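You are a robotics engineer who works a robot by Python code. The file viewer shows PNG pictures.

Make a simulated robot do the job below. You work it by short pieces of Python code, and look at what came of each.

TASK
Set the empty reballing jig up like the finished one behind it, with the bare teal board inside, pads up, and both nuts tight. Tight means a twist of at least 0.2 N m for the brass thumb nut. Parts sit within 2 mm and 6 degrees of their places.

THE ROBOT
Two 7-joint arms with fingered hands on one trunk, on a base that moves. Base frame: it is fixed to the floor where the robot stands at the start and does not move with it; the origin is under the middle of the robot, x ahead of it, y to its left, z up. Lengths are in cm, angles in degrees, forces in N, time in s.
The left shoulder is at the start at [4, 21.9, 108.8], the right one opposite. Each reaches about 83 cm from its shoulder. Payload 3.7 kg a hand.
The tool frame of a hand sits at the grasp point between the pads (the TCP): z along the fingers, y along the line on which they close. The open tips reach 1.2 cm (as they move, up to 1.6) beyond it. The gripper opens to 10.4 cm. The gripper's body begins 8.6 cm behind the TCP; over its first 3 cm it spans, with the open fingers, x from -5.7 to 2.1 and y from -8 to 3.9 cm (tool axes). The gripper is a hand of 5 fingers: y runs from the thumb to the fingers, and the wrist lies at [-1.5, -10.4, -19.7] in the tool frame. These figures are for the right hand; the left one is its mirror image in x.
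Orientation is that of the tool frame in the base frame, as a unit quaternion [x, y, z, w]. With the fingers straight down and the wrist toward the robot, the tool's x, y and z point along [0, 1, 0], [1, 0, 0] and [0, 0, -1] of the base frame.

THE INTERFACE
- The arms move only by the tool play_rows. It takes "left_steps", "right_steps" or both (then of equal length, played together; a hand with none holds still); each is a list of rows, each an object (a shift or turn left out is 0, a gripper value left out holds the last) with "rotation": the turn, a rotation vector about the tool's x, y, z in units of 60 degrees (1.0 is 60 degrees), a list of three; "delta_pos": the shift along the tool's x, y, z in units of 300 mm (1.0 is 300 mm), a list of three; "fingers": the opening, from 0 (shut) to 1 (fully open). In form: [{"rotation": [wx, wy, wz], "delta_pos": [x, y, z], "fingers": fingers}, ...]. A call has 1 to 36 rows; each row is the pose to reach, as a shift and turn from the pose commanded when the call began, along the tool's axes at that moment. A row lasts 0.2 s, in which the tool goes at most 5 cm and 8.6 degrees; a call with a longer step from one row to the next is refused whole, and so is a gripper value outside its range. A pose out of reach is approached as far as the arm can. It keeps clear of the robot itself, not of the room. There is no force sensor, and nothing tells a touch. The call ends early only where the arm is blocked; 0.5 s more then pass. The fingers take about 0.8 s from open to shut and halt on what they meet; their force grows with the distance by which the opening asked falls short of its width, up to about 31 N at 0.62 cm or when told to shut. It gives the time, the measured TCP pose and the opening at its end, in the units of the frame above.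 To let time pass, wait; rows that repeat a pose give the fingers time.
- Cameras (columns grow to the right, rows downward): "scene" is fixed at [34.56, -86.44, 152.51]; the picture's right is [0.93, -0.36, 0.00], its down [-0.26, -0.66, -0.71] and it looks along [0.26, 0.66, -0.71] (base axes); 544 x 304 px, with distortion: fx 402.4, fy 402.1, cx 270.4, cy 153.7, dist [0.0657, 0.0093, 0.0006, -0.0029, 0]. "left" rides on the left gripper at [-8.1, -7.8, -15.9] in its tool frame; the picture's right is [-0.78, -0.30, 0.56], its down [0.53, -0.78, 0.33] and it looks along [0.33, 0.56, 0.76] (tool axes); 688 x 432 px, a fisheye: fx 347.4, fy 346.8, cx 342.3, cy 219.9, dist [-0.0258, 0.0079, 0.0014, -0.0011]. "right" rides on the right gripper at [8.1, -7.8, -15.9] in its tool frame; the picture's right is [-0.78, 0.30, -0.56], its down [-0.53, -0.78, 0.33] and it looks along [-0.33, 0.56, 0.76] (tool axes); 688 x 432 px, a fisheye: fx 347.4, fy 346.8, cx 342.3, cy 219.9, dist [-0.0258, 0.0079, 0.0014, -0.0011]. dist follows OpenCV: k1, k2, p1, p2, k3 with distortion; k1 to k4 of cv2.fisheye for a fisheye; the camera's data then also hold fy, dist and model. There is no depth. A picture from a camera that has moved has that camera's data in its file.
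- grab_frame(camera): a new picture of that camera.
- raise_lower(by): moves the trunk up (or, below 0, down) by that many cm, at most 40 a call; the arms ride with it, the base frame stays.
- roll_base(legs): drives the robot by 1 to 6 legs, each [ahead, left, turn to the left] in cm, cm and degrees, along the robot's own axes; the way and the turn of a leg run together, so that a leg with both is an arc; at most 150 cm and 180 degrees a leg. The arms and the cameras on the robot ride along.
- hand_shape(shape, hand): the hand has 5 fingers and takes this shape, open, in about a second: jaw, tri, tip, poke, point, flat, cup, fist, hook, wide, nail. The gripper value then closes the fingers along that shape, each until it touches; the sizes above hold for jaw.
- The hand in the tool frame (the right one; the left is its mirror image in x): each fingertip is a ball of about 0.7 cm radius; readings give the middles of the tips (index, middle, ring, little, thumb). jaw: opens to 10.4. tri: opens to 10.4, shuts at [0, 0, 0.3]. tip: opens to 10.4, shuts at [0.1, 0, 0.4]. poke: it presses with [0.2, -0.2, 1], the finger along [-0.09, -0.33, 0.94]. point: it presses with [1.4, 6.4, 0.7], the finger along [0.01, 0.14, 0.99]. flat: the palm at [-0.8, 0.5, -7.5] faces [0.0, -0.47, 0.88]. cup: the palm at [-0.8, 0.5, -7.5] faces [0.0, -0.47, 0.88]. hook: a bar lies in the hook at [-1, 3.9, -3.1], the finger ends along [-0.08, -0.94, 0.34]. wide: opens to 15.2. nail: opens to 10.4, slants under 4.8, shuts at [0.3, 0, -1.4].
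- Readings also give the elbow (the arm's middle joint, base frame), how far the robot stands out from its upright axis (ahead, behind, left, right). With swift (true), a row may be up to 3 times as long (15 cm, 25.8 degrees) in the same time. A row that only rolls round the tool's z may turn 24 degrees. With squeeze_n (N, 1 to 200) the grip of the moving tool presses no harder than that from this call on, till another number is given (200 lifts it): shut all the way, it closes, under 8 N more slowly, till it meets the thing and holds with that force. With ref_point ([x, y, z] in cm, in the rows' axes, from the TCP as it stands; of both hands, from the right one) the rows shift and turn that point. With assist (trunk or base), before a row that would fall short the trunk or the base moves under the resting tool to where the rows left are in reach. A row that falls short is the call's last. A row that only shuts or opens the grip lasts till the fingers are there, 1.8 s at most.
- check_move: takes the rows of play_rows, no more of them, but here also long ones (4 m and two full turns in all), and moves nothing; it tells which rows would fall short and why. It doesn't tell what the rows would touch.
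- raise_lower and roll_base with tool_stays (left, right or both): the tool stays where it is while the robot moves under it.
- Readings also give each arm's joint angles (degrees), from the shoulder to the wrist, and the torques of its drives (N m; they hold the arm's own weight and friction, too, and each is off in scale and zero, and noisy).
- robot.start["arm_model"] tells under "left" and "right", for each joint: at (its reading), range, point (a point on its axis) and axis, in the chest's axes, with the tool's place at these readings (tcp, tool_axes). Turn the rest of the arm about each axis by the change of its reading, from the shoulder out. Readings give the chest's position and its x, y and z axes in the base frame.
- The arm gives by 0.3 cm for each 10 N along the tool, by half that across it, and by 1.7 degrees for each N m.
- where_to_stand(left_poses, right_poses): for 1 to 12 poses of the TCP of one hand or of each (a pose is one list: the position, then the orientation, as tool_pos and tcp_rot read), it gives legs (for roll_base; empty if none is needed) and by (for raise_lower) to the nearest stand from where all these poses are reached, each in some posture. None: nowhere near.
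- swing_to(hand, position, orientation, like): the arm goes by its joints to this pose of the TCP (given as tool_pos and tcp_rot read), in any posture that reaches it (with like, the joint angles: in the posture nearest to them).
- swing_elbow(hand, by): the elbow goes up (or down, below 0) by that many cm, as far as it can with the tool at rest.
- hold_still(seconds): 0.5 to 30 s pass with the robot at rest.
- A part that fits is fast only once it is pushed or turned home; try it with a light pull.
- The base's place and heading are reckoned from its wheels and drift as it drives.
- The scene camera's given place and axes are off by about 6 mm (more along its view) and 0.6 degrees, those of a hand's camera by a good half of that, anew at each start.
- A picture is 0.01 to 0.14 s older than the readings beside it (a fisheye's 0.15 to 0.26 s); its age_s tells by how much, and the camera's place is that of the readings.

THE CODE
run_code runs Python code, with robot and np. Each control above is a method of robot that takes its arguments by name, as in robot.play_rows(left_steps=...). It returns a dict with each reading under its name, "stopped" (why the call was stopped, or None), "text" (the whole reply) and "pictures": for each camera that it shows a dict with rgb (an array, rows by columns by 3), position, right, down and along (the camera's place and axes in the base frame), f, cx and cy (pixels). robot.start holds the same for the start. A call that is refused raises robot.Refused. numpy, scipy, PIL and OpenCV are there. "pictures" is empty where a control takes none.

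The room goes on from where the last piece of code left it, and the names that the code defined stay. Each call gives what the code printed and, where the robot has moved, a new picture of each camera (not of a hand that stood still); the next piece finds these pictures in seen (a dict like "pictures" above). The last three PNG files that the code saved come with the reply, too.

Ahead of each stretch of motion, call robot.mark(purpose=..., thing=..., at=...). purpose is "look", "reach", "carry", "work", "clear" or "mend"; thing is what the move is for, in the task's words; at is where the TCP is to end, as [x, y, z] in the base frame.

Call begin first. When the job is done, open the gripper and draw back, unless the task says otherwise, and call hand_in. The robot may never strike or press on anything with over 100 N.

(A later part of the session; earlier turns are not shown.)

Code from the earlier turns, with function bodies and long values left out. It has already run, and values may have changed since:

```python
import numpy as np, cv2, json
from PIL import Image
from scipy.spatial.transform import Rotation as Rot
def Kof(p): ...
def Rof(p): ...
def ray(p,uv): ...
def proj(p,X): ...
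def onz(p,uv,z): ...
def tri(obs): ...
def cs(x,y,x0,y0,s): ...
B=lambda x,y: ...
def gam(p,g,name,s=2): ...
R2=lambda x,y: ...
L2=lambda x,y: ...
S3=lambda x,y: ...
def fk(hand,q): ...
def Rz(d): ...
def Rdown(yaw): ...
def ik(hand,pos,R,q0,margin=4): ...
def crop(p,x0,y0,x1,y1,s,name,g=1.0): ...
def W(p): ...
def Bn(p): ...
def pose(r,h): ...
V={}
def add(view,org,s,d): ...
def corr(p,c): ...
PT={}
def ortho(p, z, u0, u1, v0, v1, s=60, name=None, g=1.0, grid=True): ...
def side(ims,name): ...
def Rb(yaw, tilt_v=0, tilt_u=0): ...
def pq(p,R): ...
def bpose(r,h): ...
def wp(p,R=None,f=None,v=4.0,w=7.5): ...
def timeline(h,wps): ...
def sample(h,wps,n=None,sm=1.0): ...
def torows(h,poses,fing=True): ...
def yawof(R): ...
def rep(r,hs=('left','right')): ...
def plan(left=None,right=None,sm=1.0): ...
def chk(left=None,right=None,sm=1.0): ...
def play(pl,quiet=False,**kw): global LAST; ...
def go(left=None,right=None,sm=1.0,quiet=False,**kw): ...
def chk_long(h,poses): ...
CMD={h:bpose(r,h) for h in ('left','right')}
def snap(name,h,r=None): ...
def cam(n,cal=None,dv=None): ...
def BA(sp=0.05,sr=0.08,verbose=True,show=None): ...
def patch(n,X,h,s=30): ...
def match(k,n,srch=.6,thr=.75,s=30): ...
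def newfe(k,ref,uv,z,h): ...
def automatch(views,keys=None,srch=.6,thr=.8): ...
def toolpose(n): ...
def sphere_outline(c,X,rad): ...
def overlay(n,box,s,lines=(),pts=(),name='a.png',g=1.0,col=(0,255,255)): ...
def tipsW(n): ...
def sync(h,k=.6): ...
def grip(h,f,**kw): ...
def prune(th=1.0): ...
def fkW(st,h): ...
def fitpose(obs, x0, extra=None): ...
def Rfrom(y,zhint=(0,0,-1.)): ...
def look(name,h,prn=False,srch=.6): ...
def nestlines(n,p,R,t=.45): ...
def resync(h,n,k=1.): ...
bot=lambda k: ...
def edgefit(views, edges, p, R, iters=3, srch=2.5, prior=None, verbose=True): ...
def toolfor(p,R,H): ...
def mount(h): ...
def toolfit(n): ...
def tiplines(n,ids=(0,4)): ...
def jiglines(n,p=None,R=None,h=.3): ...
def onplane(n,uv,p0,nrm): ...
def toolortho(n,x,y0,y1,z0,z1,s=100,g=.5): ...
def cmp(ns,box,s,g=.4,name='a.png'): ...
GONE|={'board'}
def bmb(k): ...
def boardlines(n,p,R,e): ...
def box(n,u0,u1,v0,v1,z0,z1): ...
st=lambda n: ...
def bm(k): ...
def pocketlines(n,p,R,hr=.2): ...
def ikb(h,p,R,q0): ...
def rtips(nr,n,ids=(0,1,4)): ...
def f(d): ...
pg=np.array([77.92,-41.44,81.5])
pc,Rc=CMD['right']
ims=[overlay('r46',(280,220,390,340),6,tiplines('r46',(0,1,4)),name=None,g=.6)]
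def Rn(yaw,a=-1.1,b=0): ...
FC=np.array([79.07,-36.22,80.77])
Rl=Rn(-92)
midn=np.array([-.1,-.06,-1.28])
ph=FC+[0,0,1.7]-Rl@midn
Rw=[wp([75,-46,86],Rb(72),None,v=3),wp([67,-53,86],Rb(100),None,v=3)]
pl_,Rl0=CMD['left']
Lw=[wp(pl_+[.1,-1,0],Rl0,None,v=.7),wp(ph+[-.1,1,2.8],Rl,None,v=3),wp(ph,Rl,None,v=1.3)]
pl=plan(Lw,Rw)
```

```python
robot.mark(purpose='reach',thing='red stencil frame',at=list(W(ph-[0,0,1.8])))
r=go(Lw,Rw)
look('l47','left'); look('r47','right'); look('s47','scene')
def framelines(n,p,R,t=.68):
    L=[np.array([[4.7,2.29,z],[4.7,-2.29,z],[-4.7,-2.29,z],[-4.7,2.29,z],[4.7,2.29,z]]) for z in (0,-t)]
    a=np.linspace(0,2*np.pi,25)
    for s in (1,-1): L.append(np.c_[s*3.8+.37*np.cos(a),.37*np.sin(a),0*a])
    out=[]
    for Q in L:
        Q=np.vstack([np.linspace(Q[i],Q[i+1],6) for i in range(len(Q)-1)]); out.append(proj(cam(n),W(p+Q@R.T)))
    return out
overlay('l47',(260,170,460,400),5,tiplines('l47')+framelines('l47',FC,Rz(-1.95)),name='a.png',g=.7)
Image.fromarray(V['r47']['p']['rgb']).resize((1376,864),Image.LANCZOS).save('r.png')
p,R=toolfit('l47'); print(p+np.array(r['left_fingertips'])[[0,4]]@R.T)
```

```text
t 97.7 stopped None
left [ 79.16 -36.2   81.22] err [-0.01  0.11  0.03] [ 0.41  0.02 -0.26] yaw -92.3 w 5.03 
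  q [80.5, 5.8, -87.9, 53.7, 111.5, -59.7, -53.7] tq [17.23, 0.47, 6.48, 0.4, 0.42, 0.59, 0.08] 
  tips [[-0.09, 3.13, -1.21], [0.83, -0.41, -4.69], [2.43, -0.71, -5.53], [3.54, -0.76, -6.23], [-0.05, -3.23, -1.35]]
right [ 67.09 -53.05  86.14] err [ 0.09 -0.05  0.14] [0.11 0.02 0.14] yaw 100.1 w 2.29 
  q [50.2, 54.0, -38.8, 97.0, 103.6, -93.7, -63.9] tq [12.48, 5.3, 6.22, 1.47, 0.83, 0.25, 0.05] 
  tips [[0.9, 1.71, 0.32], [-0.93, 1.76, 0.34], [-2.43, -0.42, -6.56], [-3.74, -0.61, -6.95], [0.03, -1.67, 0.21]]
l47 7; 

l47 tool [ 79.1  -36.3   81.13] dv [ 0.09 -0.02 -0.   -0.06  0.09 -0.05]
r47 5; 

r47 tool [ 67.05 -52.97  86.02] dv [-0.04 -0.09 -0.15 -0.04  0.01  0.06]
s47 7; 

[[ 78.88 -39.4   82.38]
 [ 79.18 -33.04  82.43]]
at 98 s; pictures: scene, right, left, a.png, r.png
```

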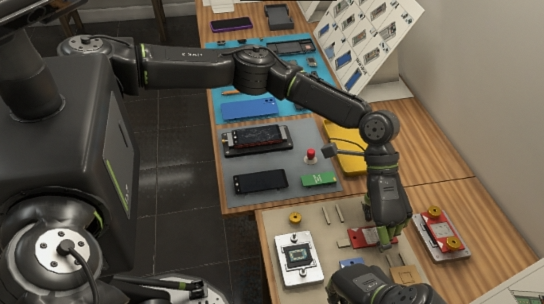

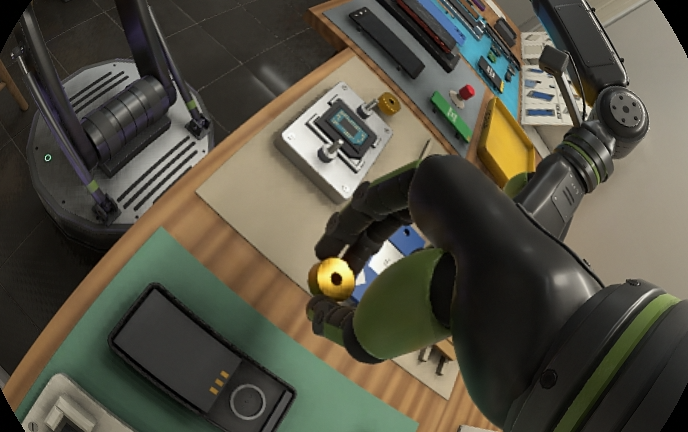

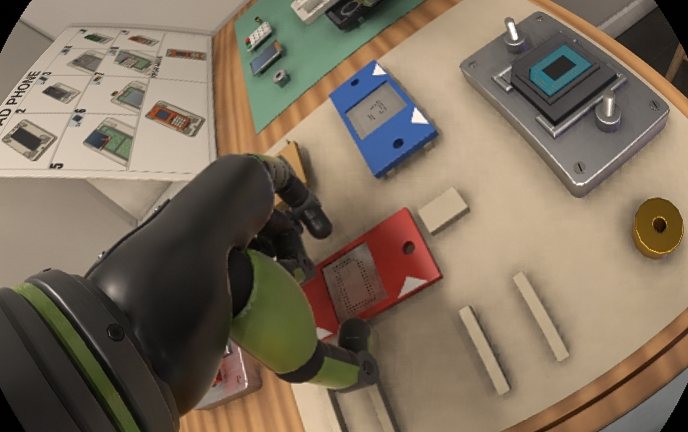

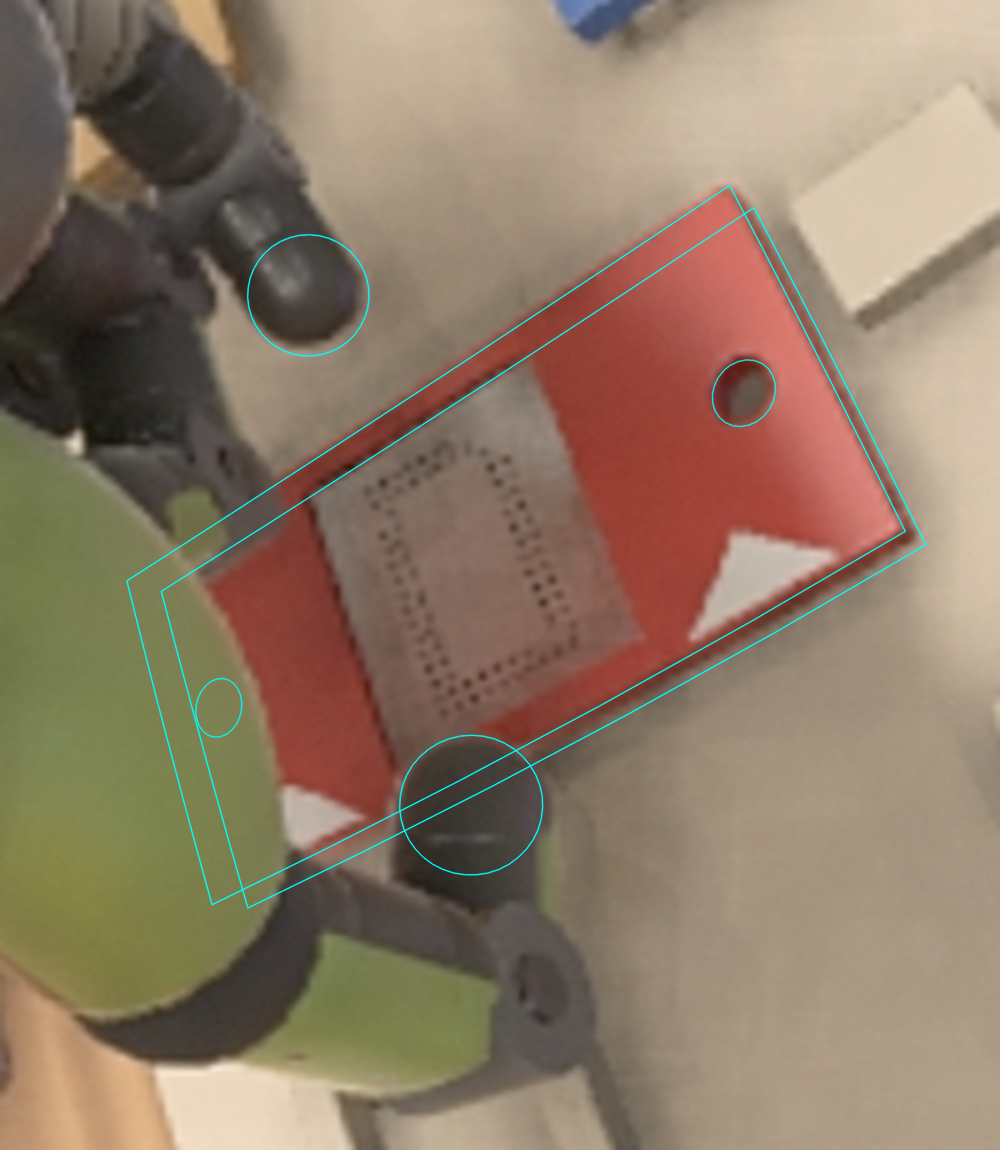

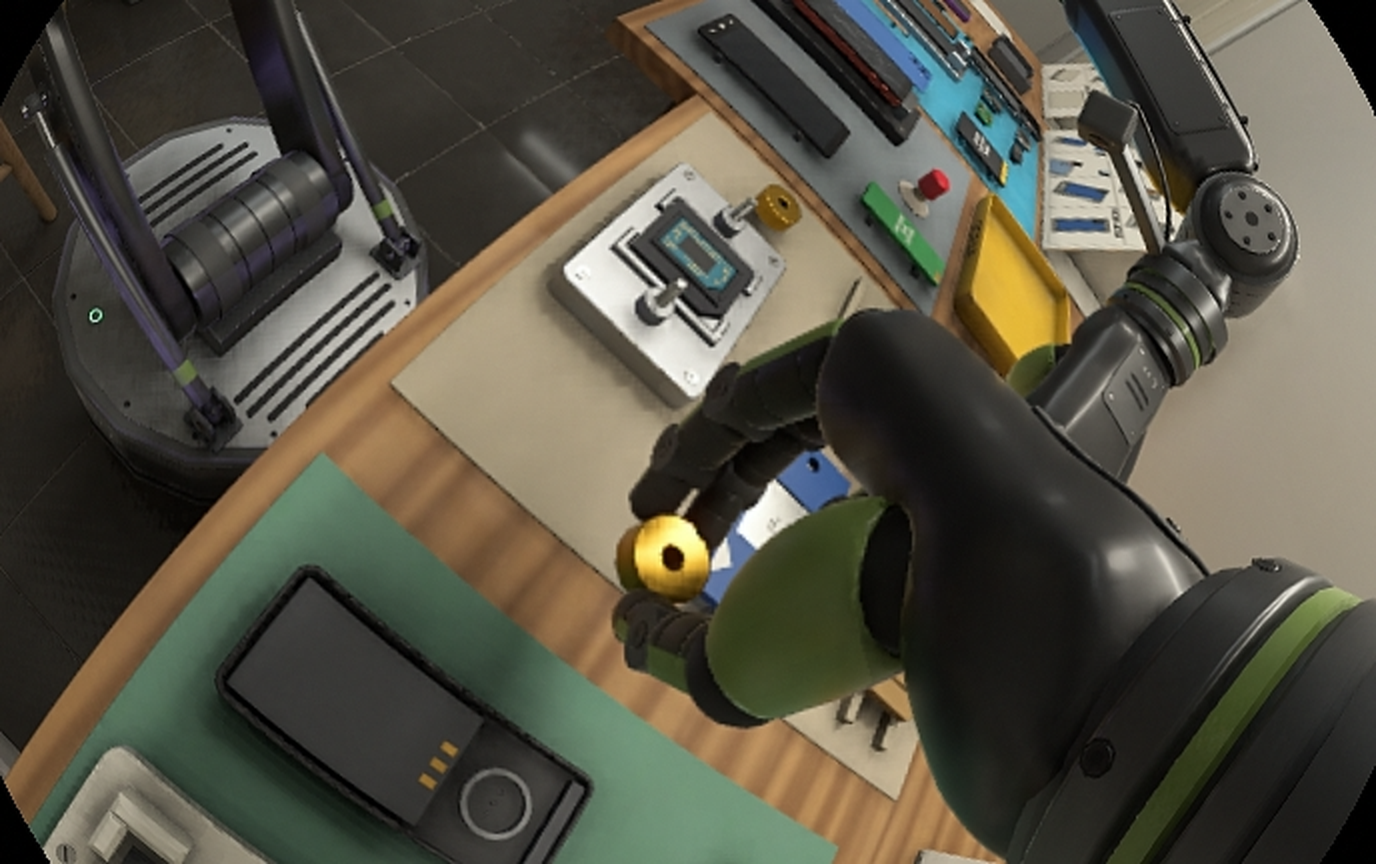

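```python
overlay('l47',(385,200,475,310),11,framelines('l47',FC,Rz(-1.95),t=.5),name='a.png',g=.7)
crop(V['l47']['p'],385,200,475,310,11,'b.png',g=.7)
crop(V['r44']['p'],200,140,340,250,8,'c.png',g=.7)
```

```text
at 98 s; pictures: a.png, b.png, c.png
```

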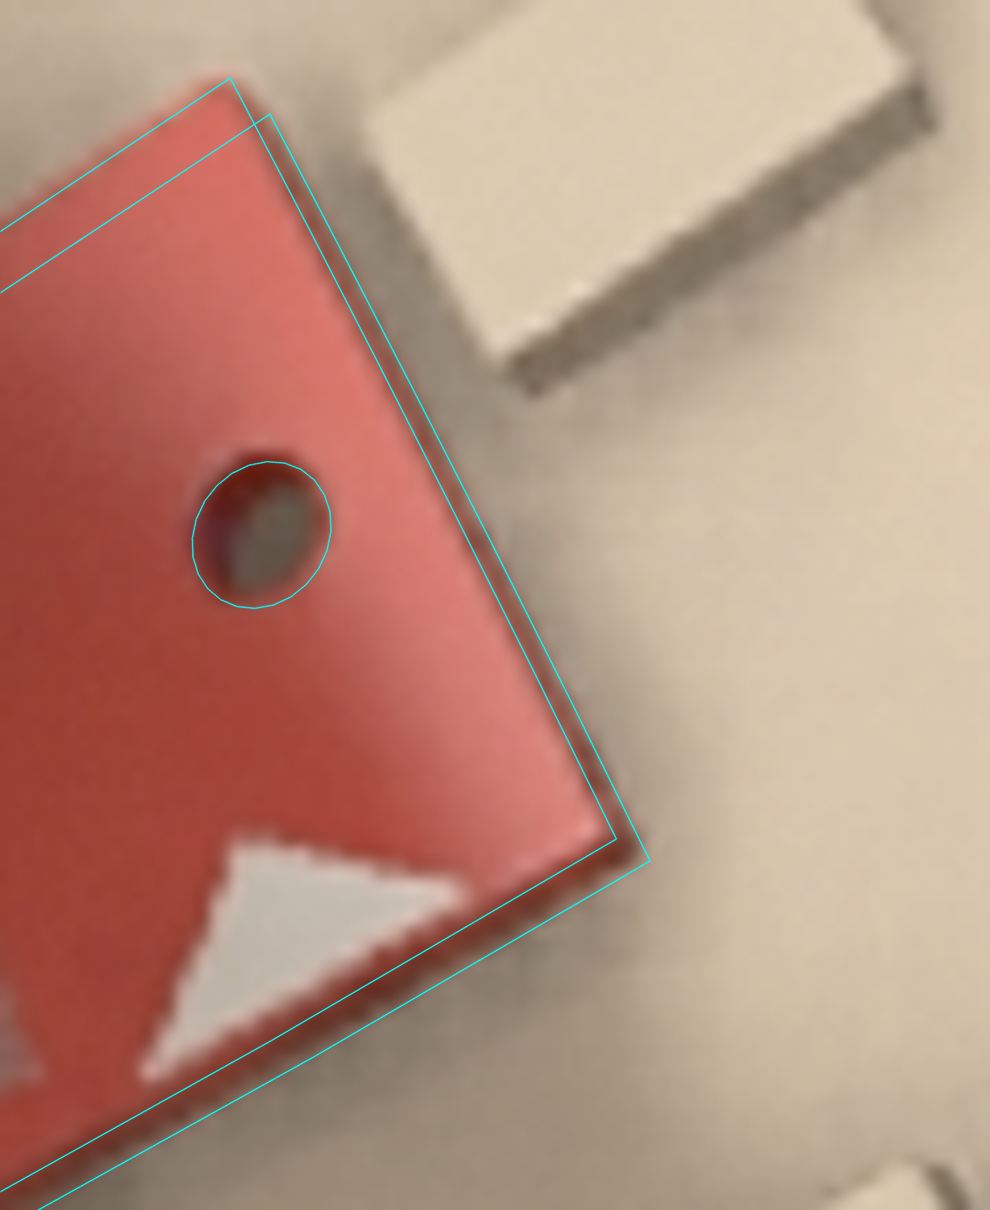

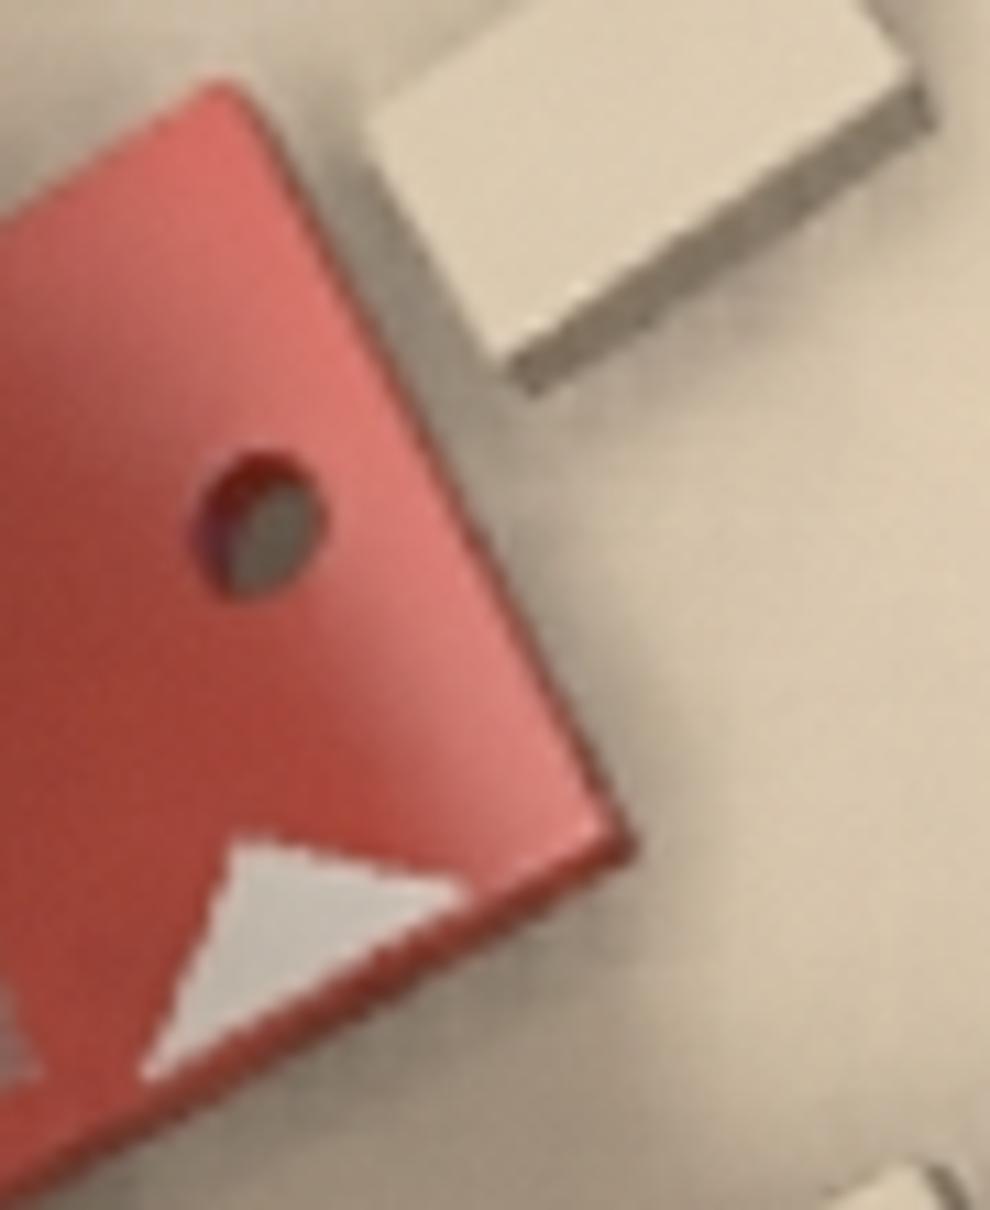

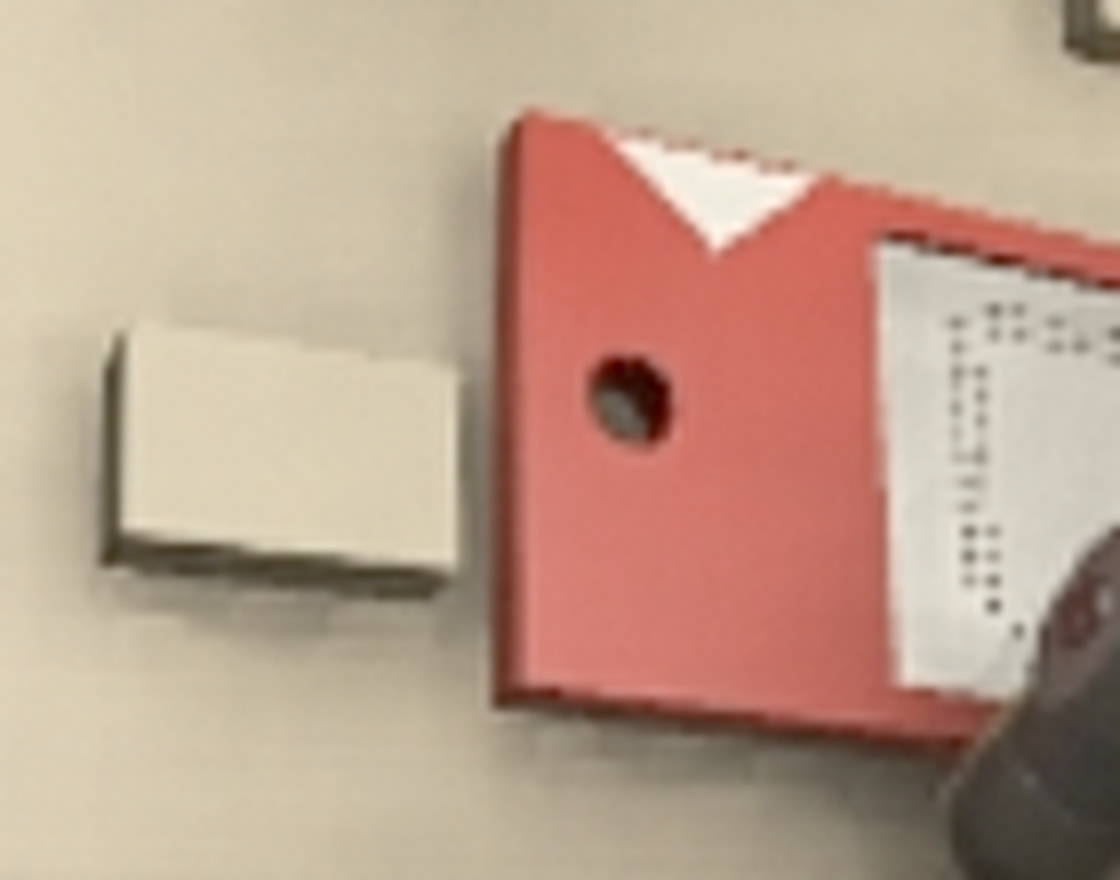

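```python
pc,Rc=CMD['left']
pd=np.array([79.19,-36.30,79.5])
r=go(left=[wp([79.19,-36.30,80.2],Rc,None,v=.6),wp(pd,Rc,None,v=.4)])
look('l48','left')
overlay('l48',(260,170,460,400),5,tiplines('l48')+framelines('l48',FC,Rz(-1.95),t=.5),name='a.png',g=.7)
p,R=toolfit('l48'); print(p+np.array(r['left_fingertips'])[[0,4]]@R.T)
```

```text
t 98.8 stopped None
left [ 79.25 -36.17  79.75] err [0.06 0.13 0.25] [ 0.19 -0.11 -0.14] yaw -92.1 w 5.02 
  q [79.0, 5.1, -87.9, 52.2, 110.8, -59.0, -54.9] tq [14.06, -0.81, 5.01, -0.24, 0.07, 0.52, -0.1] 
  tips [[-0.09, 3.13, -1.21], [0.83, -0.41, -4.69], [2.43, -0.71, -5.53], [3.54, -0.76, -6.23], [-0.05, -3.23, -1.35]]
l48 6; 

l48 tool [ 79.14 -36.38  79.82] dv [-0.02 -0.06 -0.1   0.08  0.    0.03]
[[ 78.93 -39.49  81.07]
 [ 79.22 -33.13  81.12]]
at 99 s; pictures: scene, left, a.png
```

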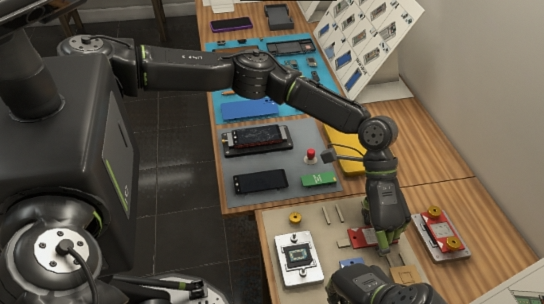

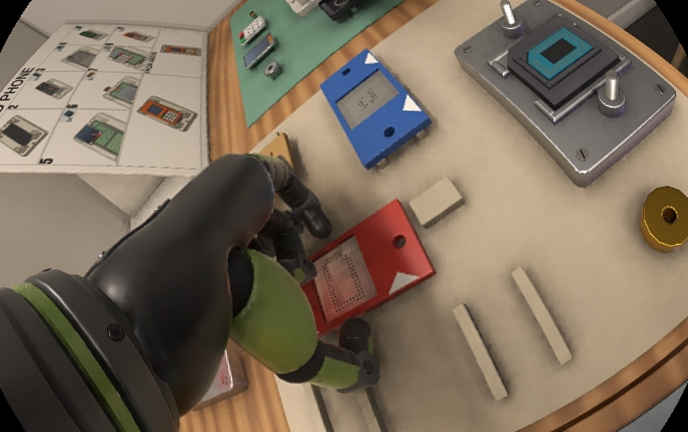

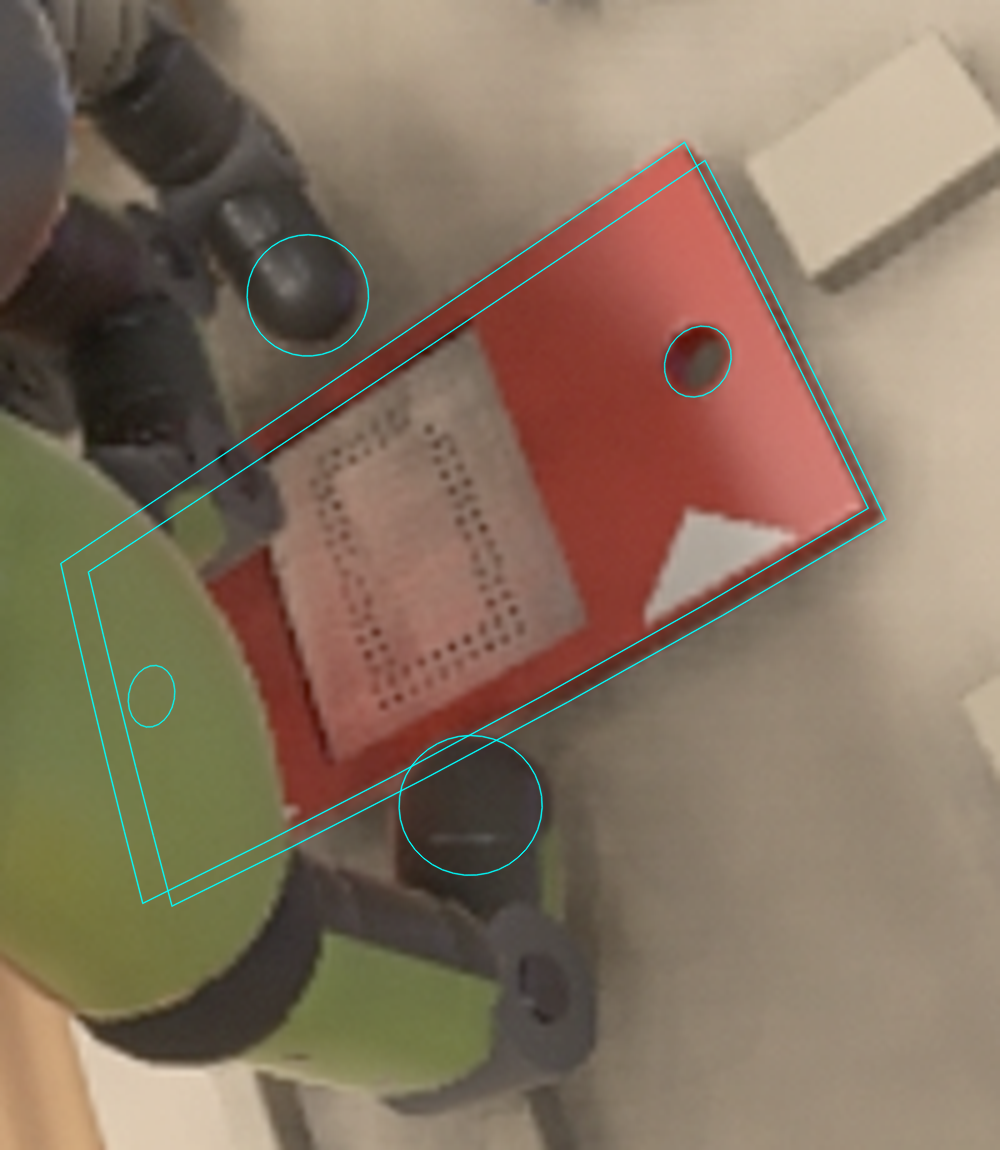

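```python
pc,Rc=CMD['left']
pg=pc+[0,.04,-.12]
r=play({'left':[(pc+(pg-pc)*.5,Rc,0.),(pg,Rc,0.),(pg,Rc,0.),(pg,Rc,0.),(pg,Rc,0.)]},squeeze_n=6)
for k in ('redh1','redh2','rt1','rt2','rw1','rw2','rFR'): GONE.add(k)
look('l49','left')
overlay('l49',(260,170,460,400),5,tiplines('l49')+framelines('l49',FC,Rz(-1.95),t=.5),name='a.png',g=.7)
p,R=toolfit('l49'); print(p+np.array(r['left_fingertips'])[[0,4]]@R.T)
```

```text
t 100.5 stopped None
left [ 79.32 -36.17  79.59] err [0.13 0.09 0.21] [ 0.3  -0.1  -0.26] yaw -92.3 w 4.11 
  q [78.8, 5.0, -87.9, 52.1, 110.7, -58.9, -55.0] tq [14.46, -0.84, 5.16, -0.06, 0.21, 0.53, 0.0] 
  tips [[-0.1, 2.62, -1.42], [0.79, -0.28, -5.62], [2.51, -0.63, -6.35], [3.56, -0.69, -6.8], [-0.15, -2.96, -1.52]]
l49 5; 

l49 tool [ 79.16 -36.34  79.59] dv [ 0.03 -0.05  0.02  0.03  0.01  0.03]
[[ 78.96 -38.93  81.04]
 [ 79.13 -33.35  81.07]]
at 101 s; pictures: scene, left, a.png
```

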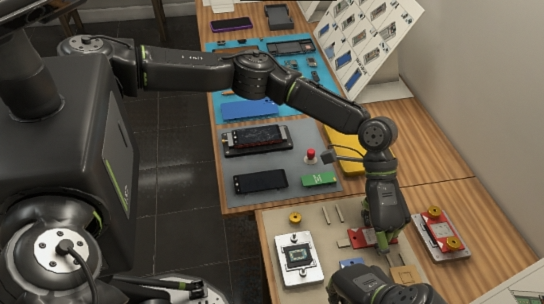

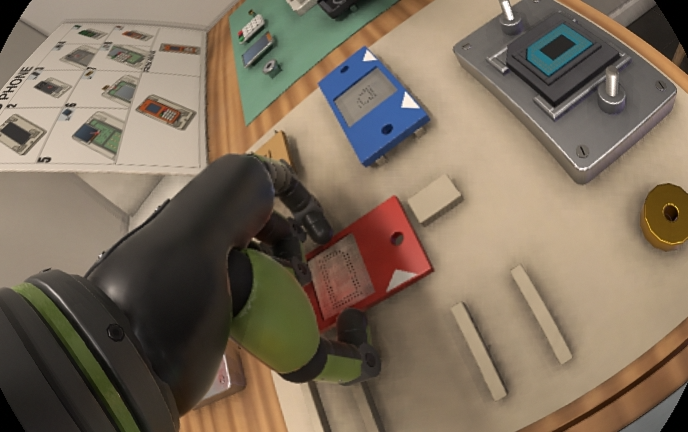

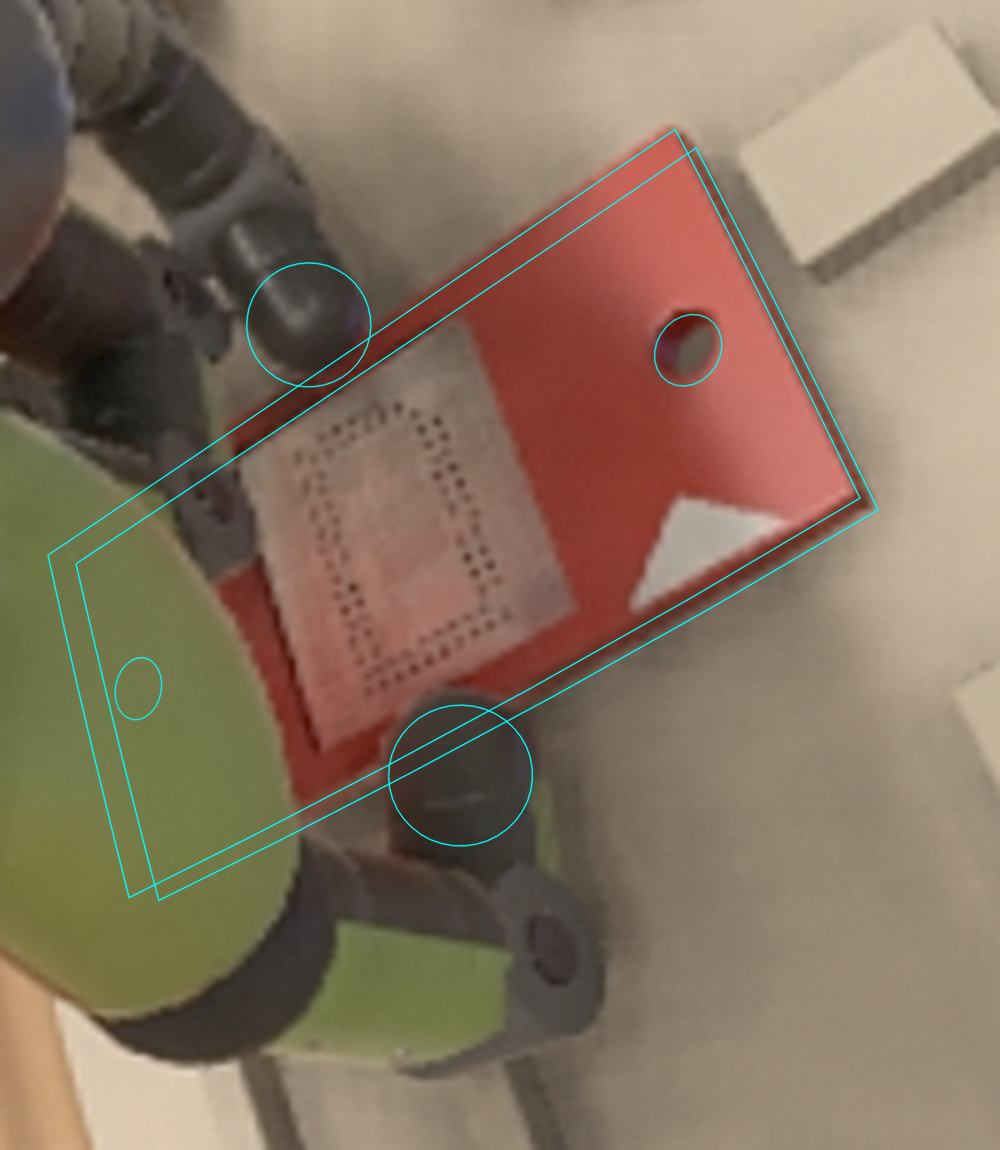

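```python
robot.mark(purpose='carry',thing='red stencil frame',at=list(W([62.7,-38.5,81.7])))
pc,Rc=CMD['left']
r=go(left=[wp(pc+[0,0,.6],Rc,None,v=.3),wp(pc+[0,0,1.6],Rc,None,v=.5)])
look('l50','left')
p49,R49=toolfit('l49'); HF=(R49.T@(FC-p49),R49.T@Rz(-1.95))
p,R=toolfit('l50')
overlay('l50',(260,170,460,400),5,tiplines('l50')+framelines('l50',p+R@HF[0],R@HF[1],t=.5),name='a.png',g=.7);
```

```text
t 101.8 stopped None
left [ 79.31 -36.15  80.92] err [ 0.12  0.11 -0.06] [ 0.3  -0.1  -0.26] yaw -92.3 w 4.03 
  q [81.2, 5.7, -89.8, 53.3, 113.4, -58.8, -54.5] tq [16.98, 0.28, 6.74, 0.33, 0.6, 0.46, 0.09] 
  tips [[-0.18, 2.68, -1.4], [0.77, -0.26, -5.84], [2.46, -0.55, -6.49], [3.72, -0.52, -7.09], [-0.19, -2.67, -1.47]]
l50 6; 

l50 tool [ 79.23 -36.28  80.82] dv [ 0.11 -0.11  0.13  0.05  0.03  0.02]
at 102 s; pictures: scene, left, a.png
```

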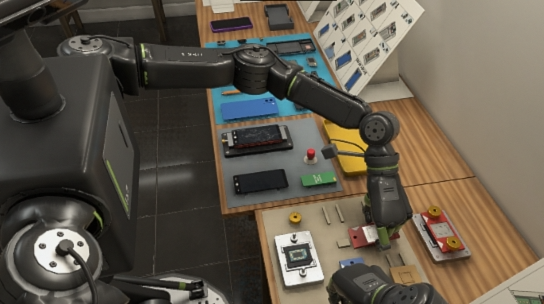

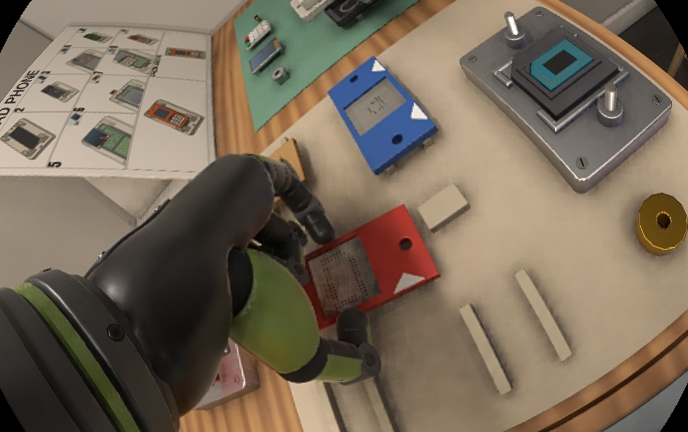

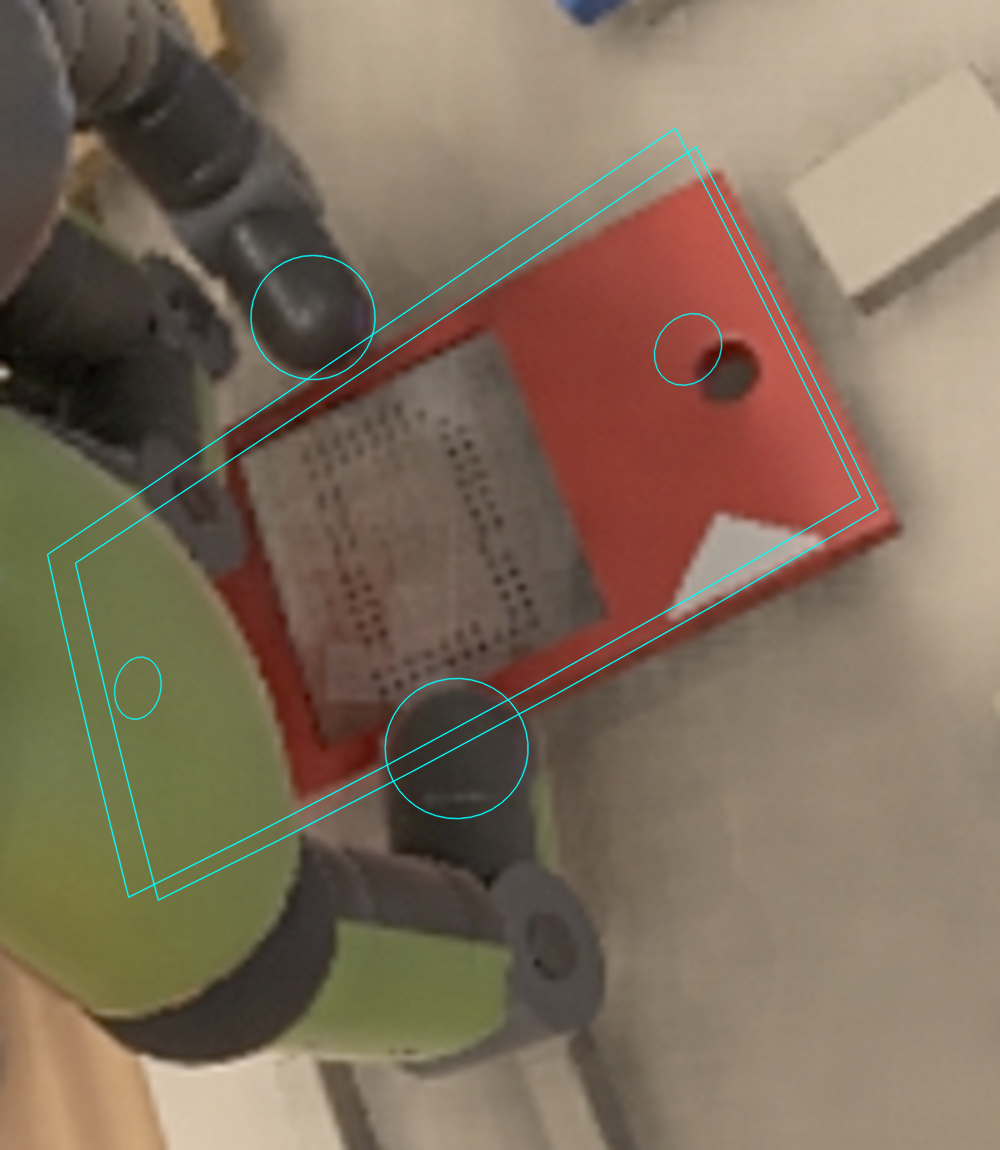

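```python
def fedges():
    E=[]
    E.append(((-4.7,2.29,0),(4.7,2.29,0),.02,.38)); E.append(((-4.7,-2.29,0),(4.7,-2.29,0),.02,.42)); E.append(((-4.7,-2.29,0),(-4.7,2.29,0),.05,.95))
    return E
# model points from l49 (frame flat)
def onframe(n,uv,z): 
    X=Bn(onz(cam(n),np.array([uv]),z)[0]); return Rz(1.95)@(X-FC)
P49={'c1':((671,124),0),'c2':((852,490),0),'h':((686,343),0),'t1':((680,497),0),'t2':((790,522),0),'t3':((630,611),0),'w1':((466,318),0),'w2':((577,606),0),'w3':((322,751),-.2),'w4':((238,458),-.2)}
FM={k:onframe('l49',cs(*uv,260,170,5),FC[2]+z) for k,(uv,z) in P49.items()}; print(FM)
P50={'c1':(712,169),'c2':(882,511),'h':(728,368),'t1':(716,514),'t2':(824,541),'t3':(668,618),'w1':(493,331),'w2':(607,613),'w3':(326,745),'w4':(241,457)}
pf,Rf,_=fitpose([('l50',FM[k],np.array(cs(*uv,260,170,5))) for k,uv in P50.items()],np.r_[FC+[0,0,1],0,0,-2])
for s in (-4.7,4.7): print(pf+Rf@[s,0,-.5])
overlay('l50',(260,170,480,400),5,framelines('l50',pf,Rf,t=.5)+framelines('l50',FC,Rz(-1.95),t=.5)[:1],name='a.png',g=.7)
snap('s50','scene'); crop(V['s50']['p'],320,205,420,275,12,'b.png',g=.8)
```

```text
{'c1': array([-4.68, -2.36,  0.  ]), 'c2': array([-4.66,  2.19,  0.  ]), 'h': array([-3.81, -0.06,  0.  ]), 't1': array([-3.12,  1.34,  0.  ]), 't2': array([-4.  ,  2.15,  0.  ]), 't3': array([-2.2 ,  2.11,  0.  ]), 'w1': array([-1.72, -1.77,  0.  ]), 'w2': array([-1.71,  1.78,  0.  ]), 'w3': array([ 1.73,  1.72, -0.2 ]), 'w4': array([ 1.69, -2.04, -0.2 ])}
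pose [ 79.13 -36.27  81.55  -0.61 -10.76  -1.66] res 0.97 0.46
[ 74.61 -36.15  80.18]
[ 83.84 -36.41  81.94]
at 102 s; pictures: a.png, b.png
```

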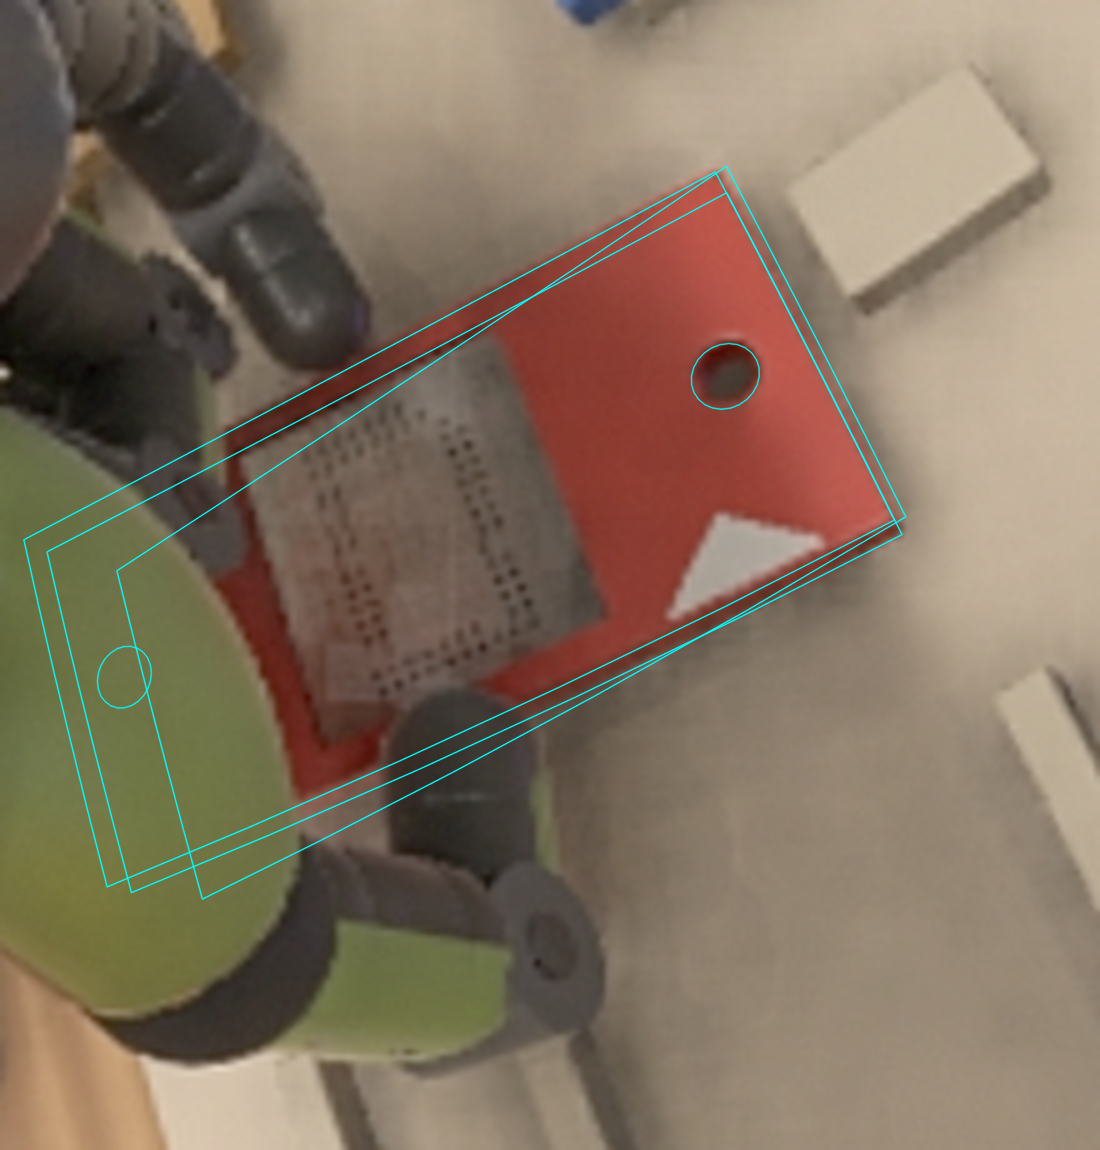

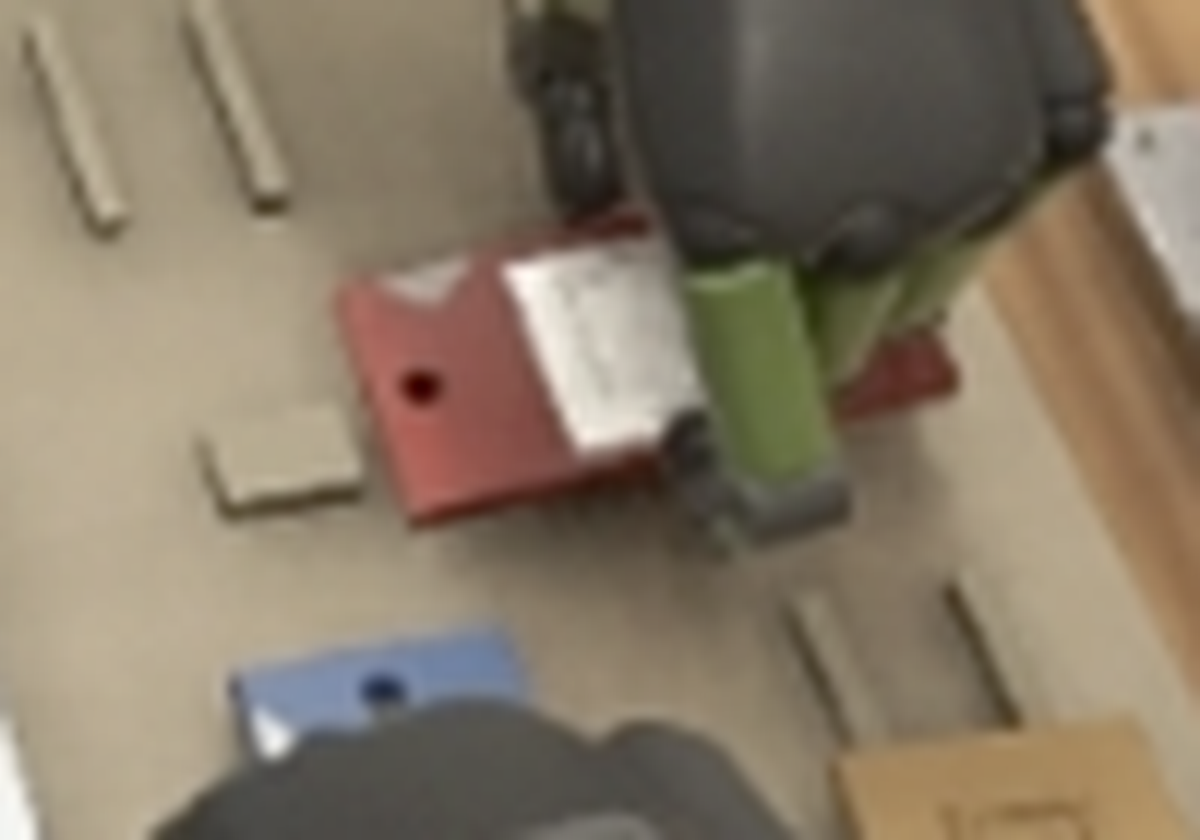

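```python
ims=[ortho(cam(n),80.87,73,86,-35,-24,s=55,g=1.2) for n in ('r42','l47')]
side(ims,'a.png')
ims=[ortho(cam(n),80.87,73,86,-35,-24,s=55,g=1.2) for n in ('r44','l41')]
side(ims,'b.png')
```

```text
at 102 s; pictures: a.png, b.png
```

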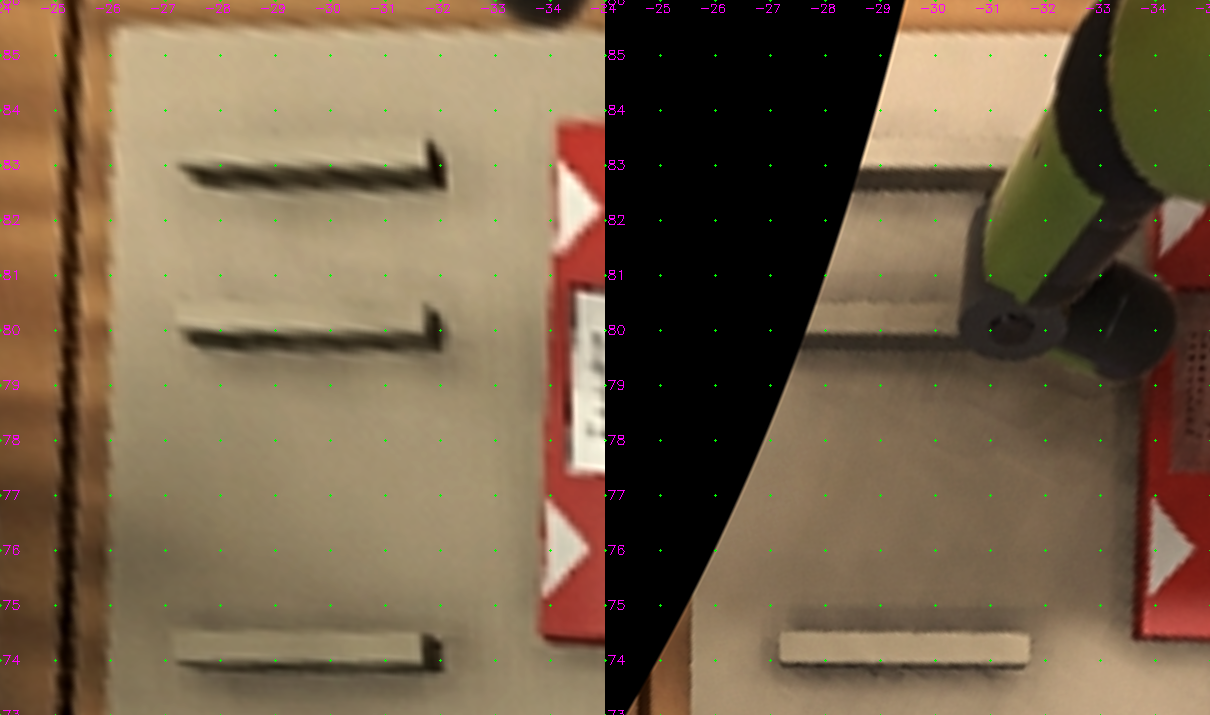

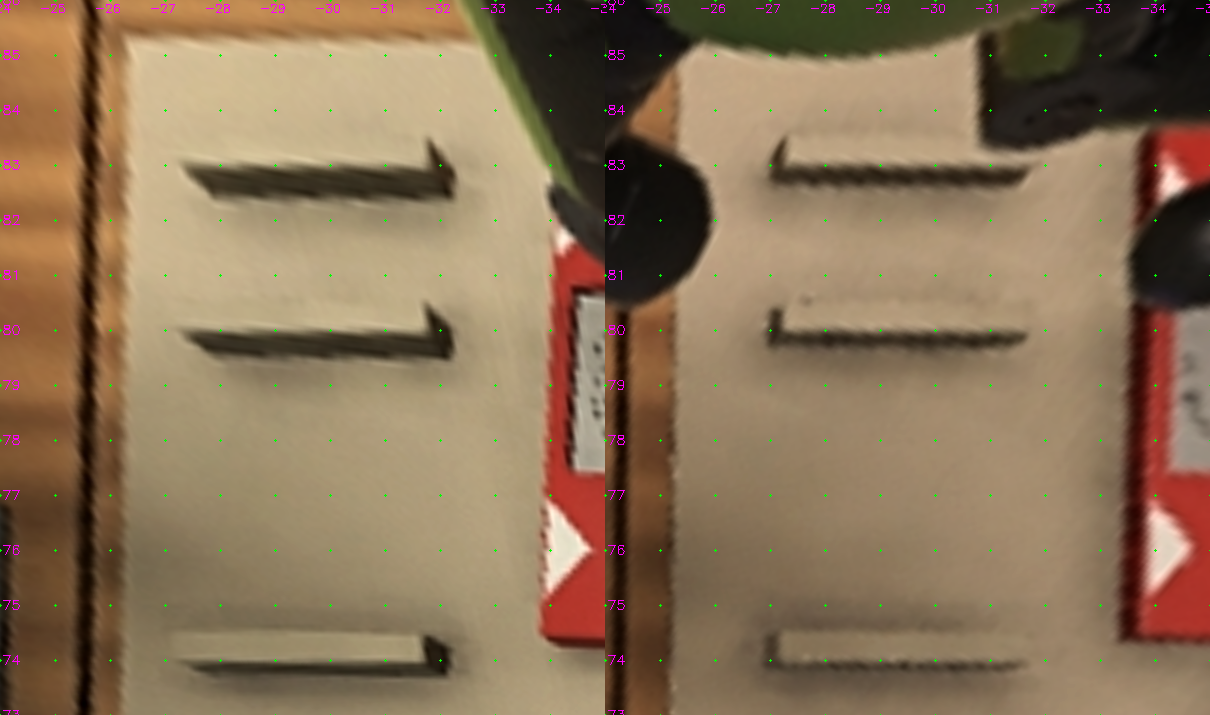

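```python
pc,Rc=CMD['left']
d=np.array([81.75-79.13,-30.0+36.27,0])
pe=pc+d+[0,0,-.45]
robot.mark(purpose='mend',thing='red stencil frame',at=list(W(pe)))
r=go(left=[wp(pc+d*.15+[0,0,.4],Rc,None,v=.6),wp(pc+d+[0,0,.5],Rc,None,v=1.1),wp(pe,Rc,None,v=.35)])
look('l51','left')
Ft=np.array([81.75,-30.0,81.37])
overlay('l51',(260,170,480,400),5,tiplines('l51')+framelines('l51',Ft,Rz(-1.95),t=.5),name='a.png',g=.7);
```

```text
t 104.7 stopped None
left [ 81.82 -30.07  80.74] err [ 0.01 -0.08  0.21] [ 0.19 -0.11 -0.26] yaw -92.3 w 4.06 
  q [79.7, 10.6, -86.1, 49.7, 114.2, -64.0, -62.5] tq [15.32, 0.47, 5.72, 0.42, 0.3, 0.14, 0.1] 
  tips [[-0.18, 2.68, -1.4], [0.77, -0.26, -5.84], [2.46, -0.55, -6.49], [3.72, -0.52, -7.09], [-0.19, -2.67, -1.47]]
l51 4; 

l51 tool [ 81.83 -30.12  80.67] dv [ 0.07 -0.01  0.03 -0.03  0.09 -0.02]
at 105 s; pictures: scene, left, a.png
```

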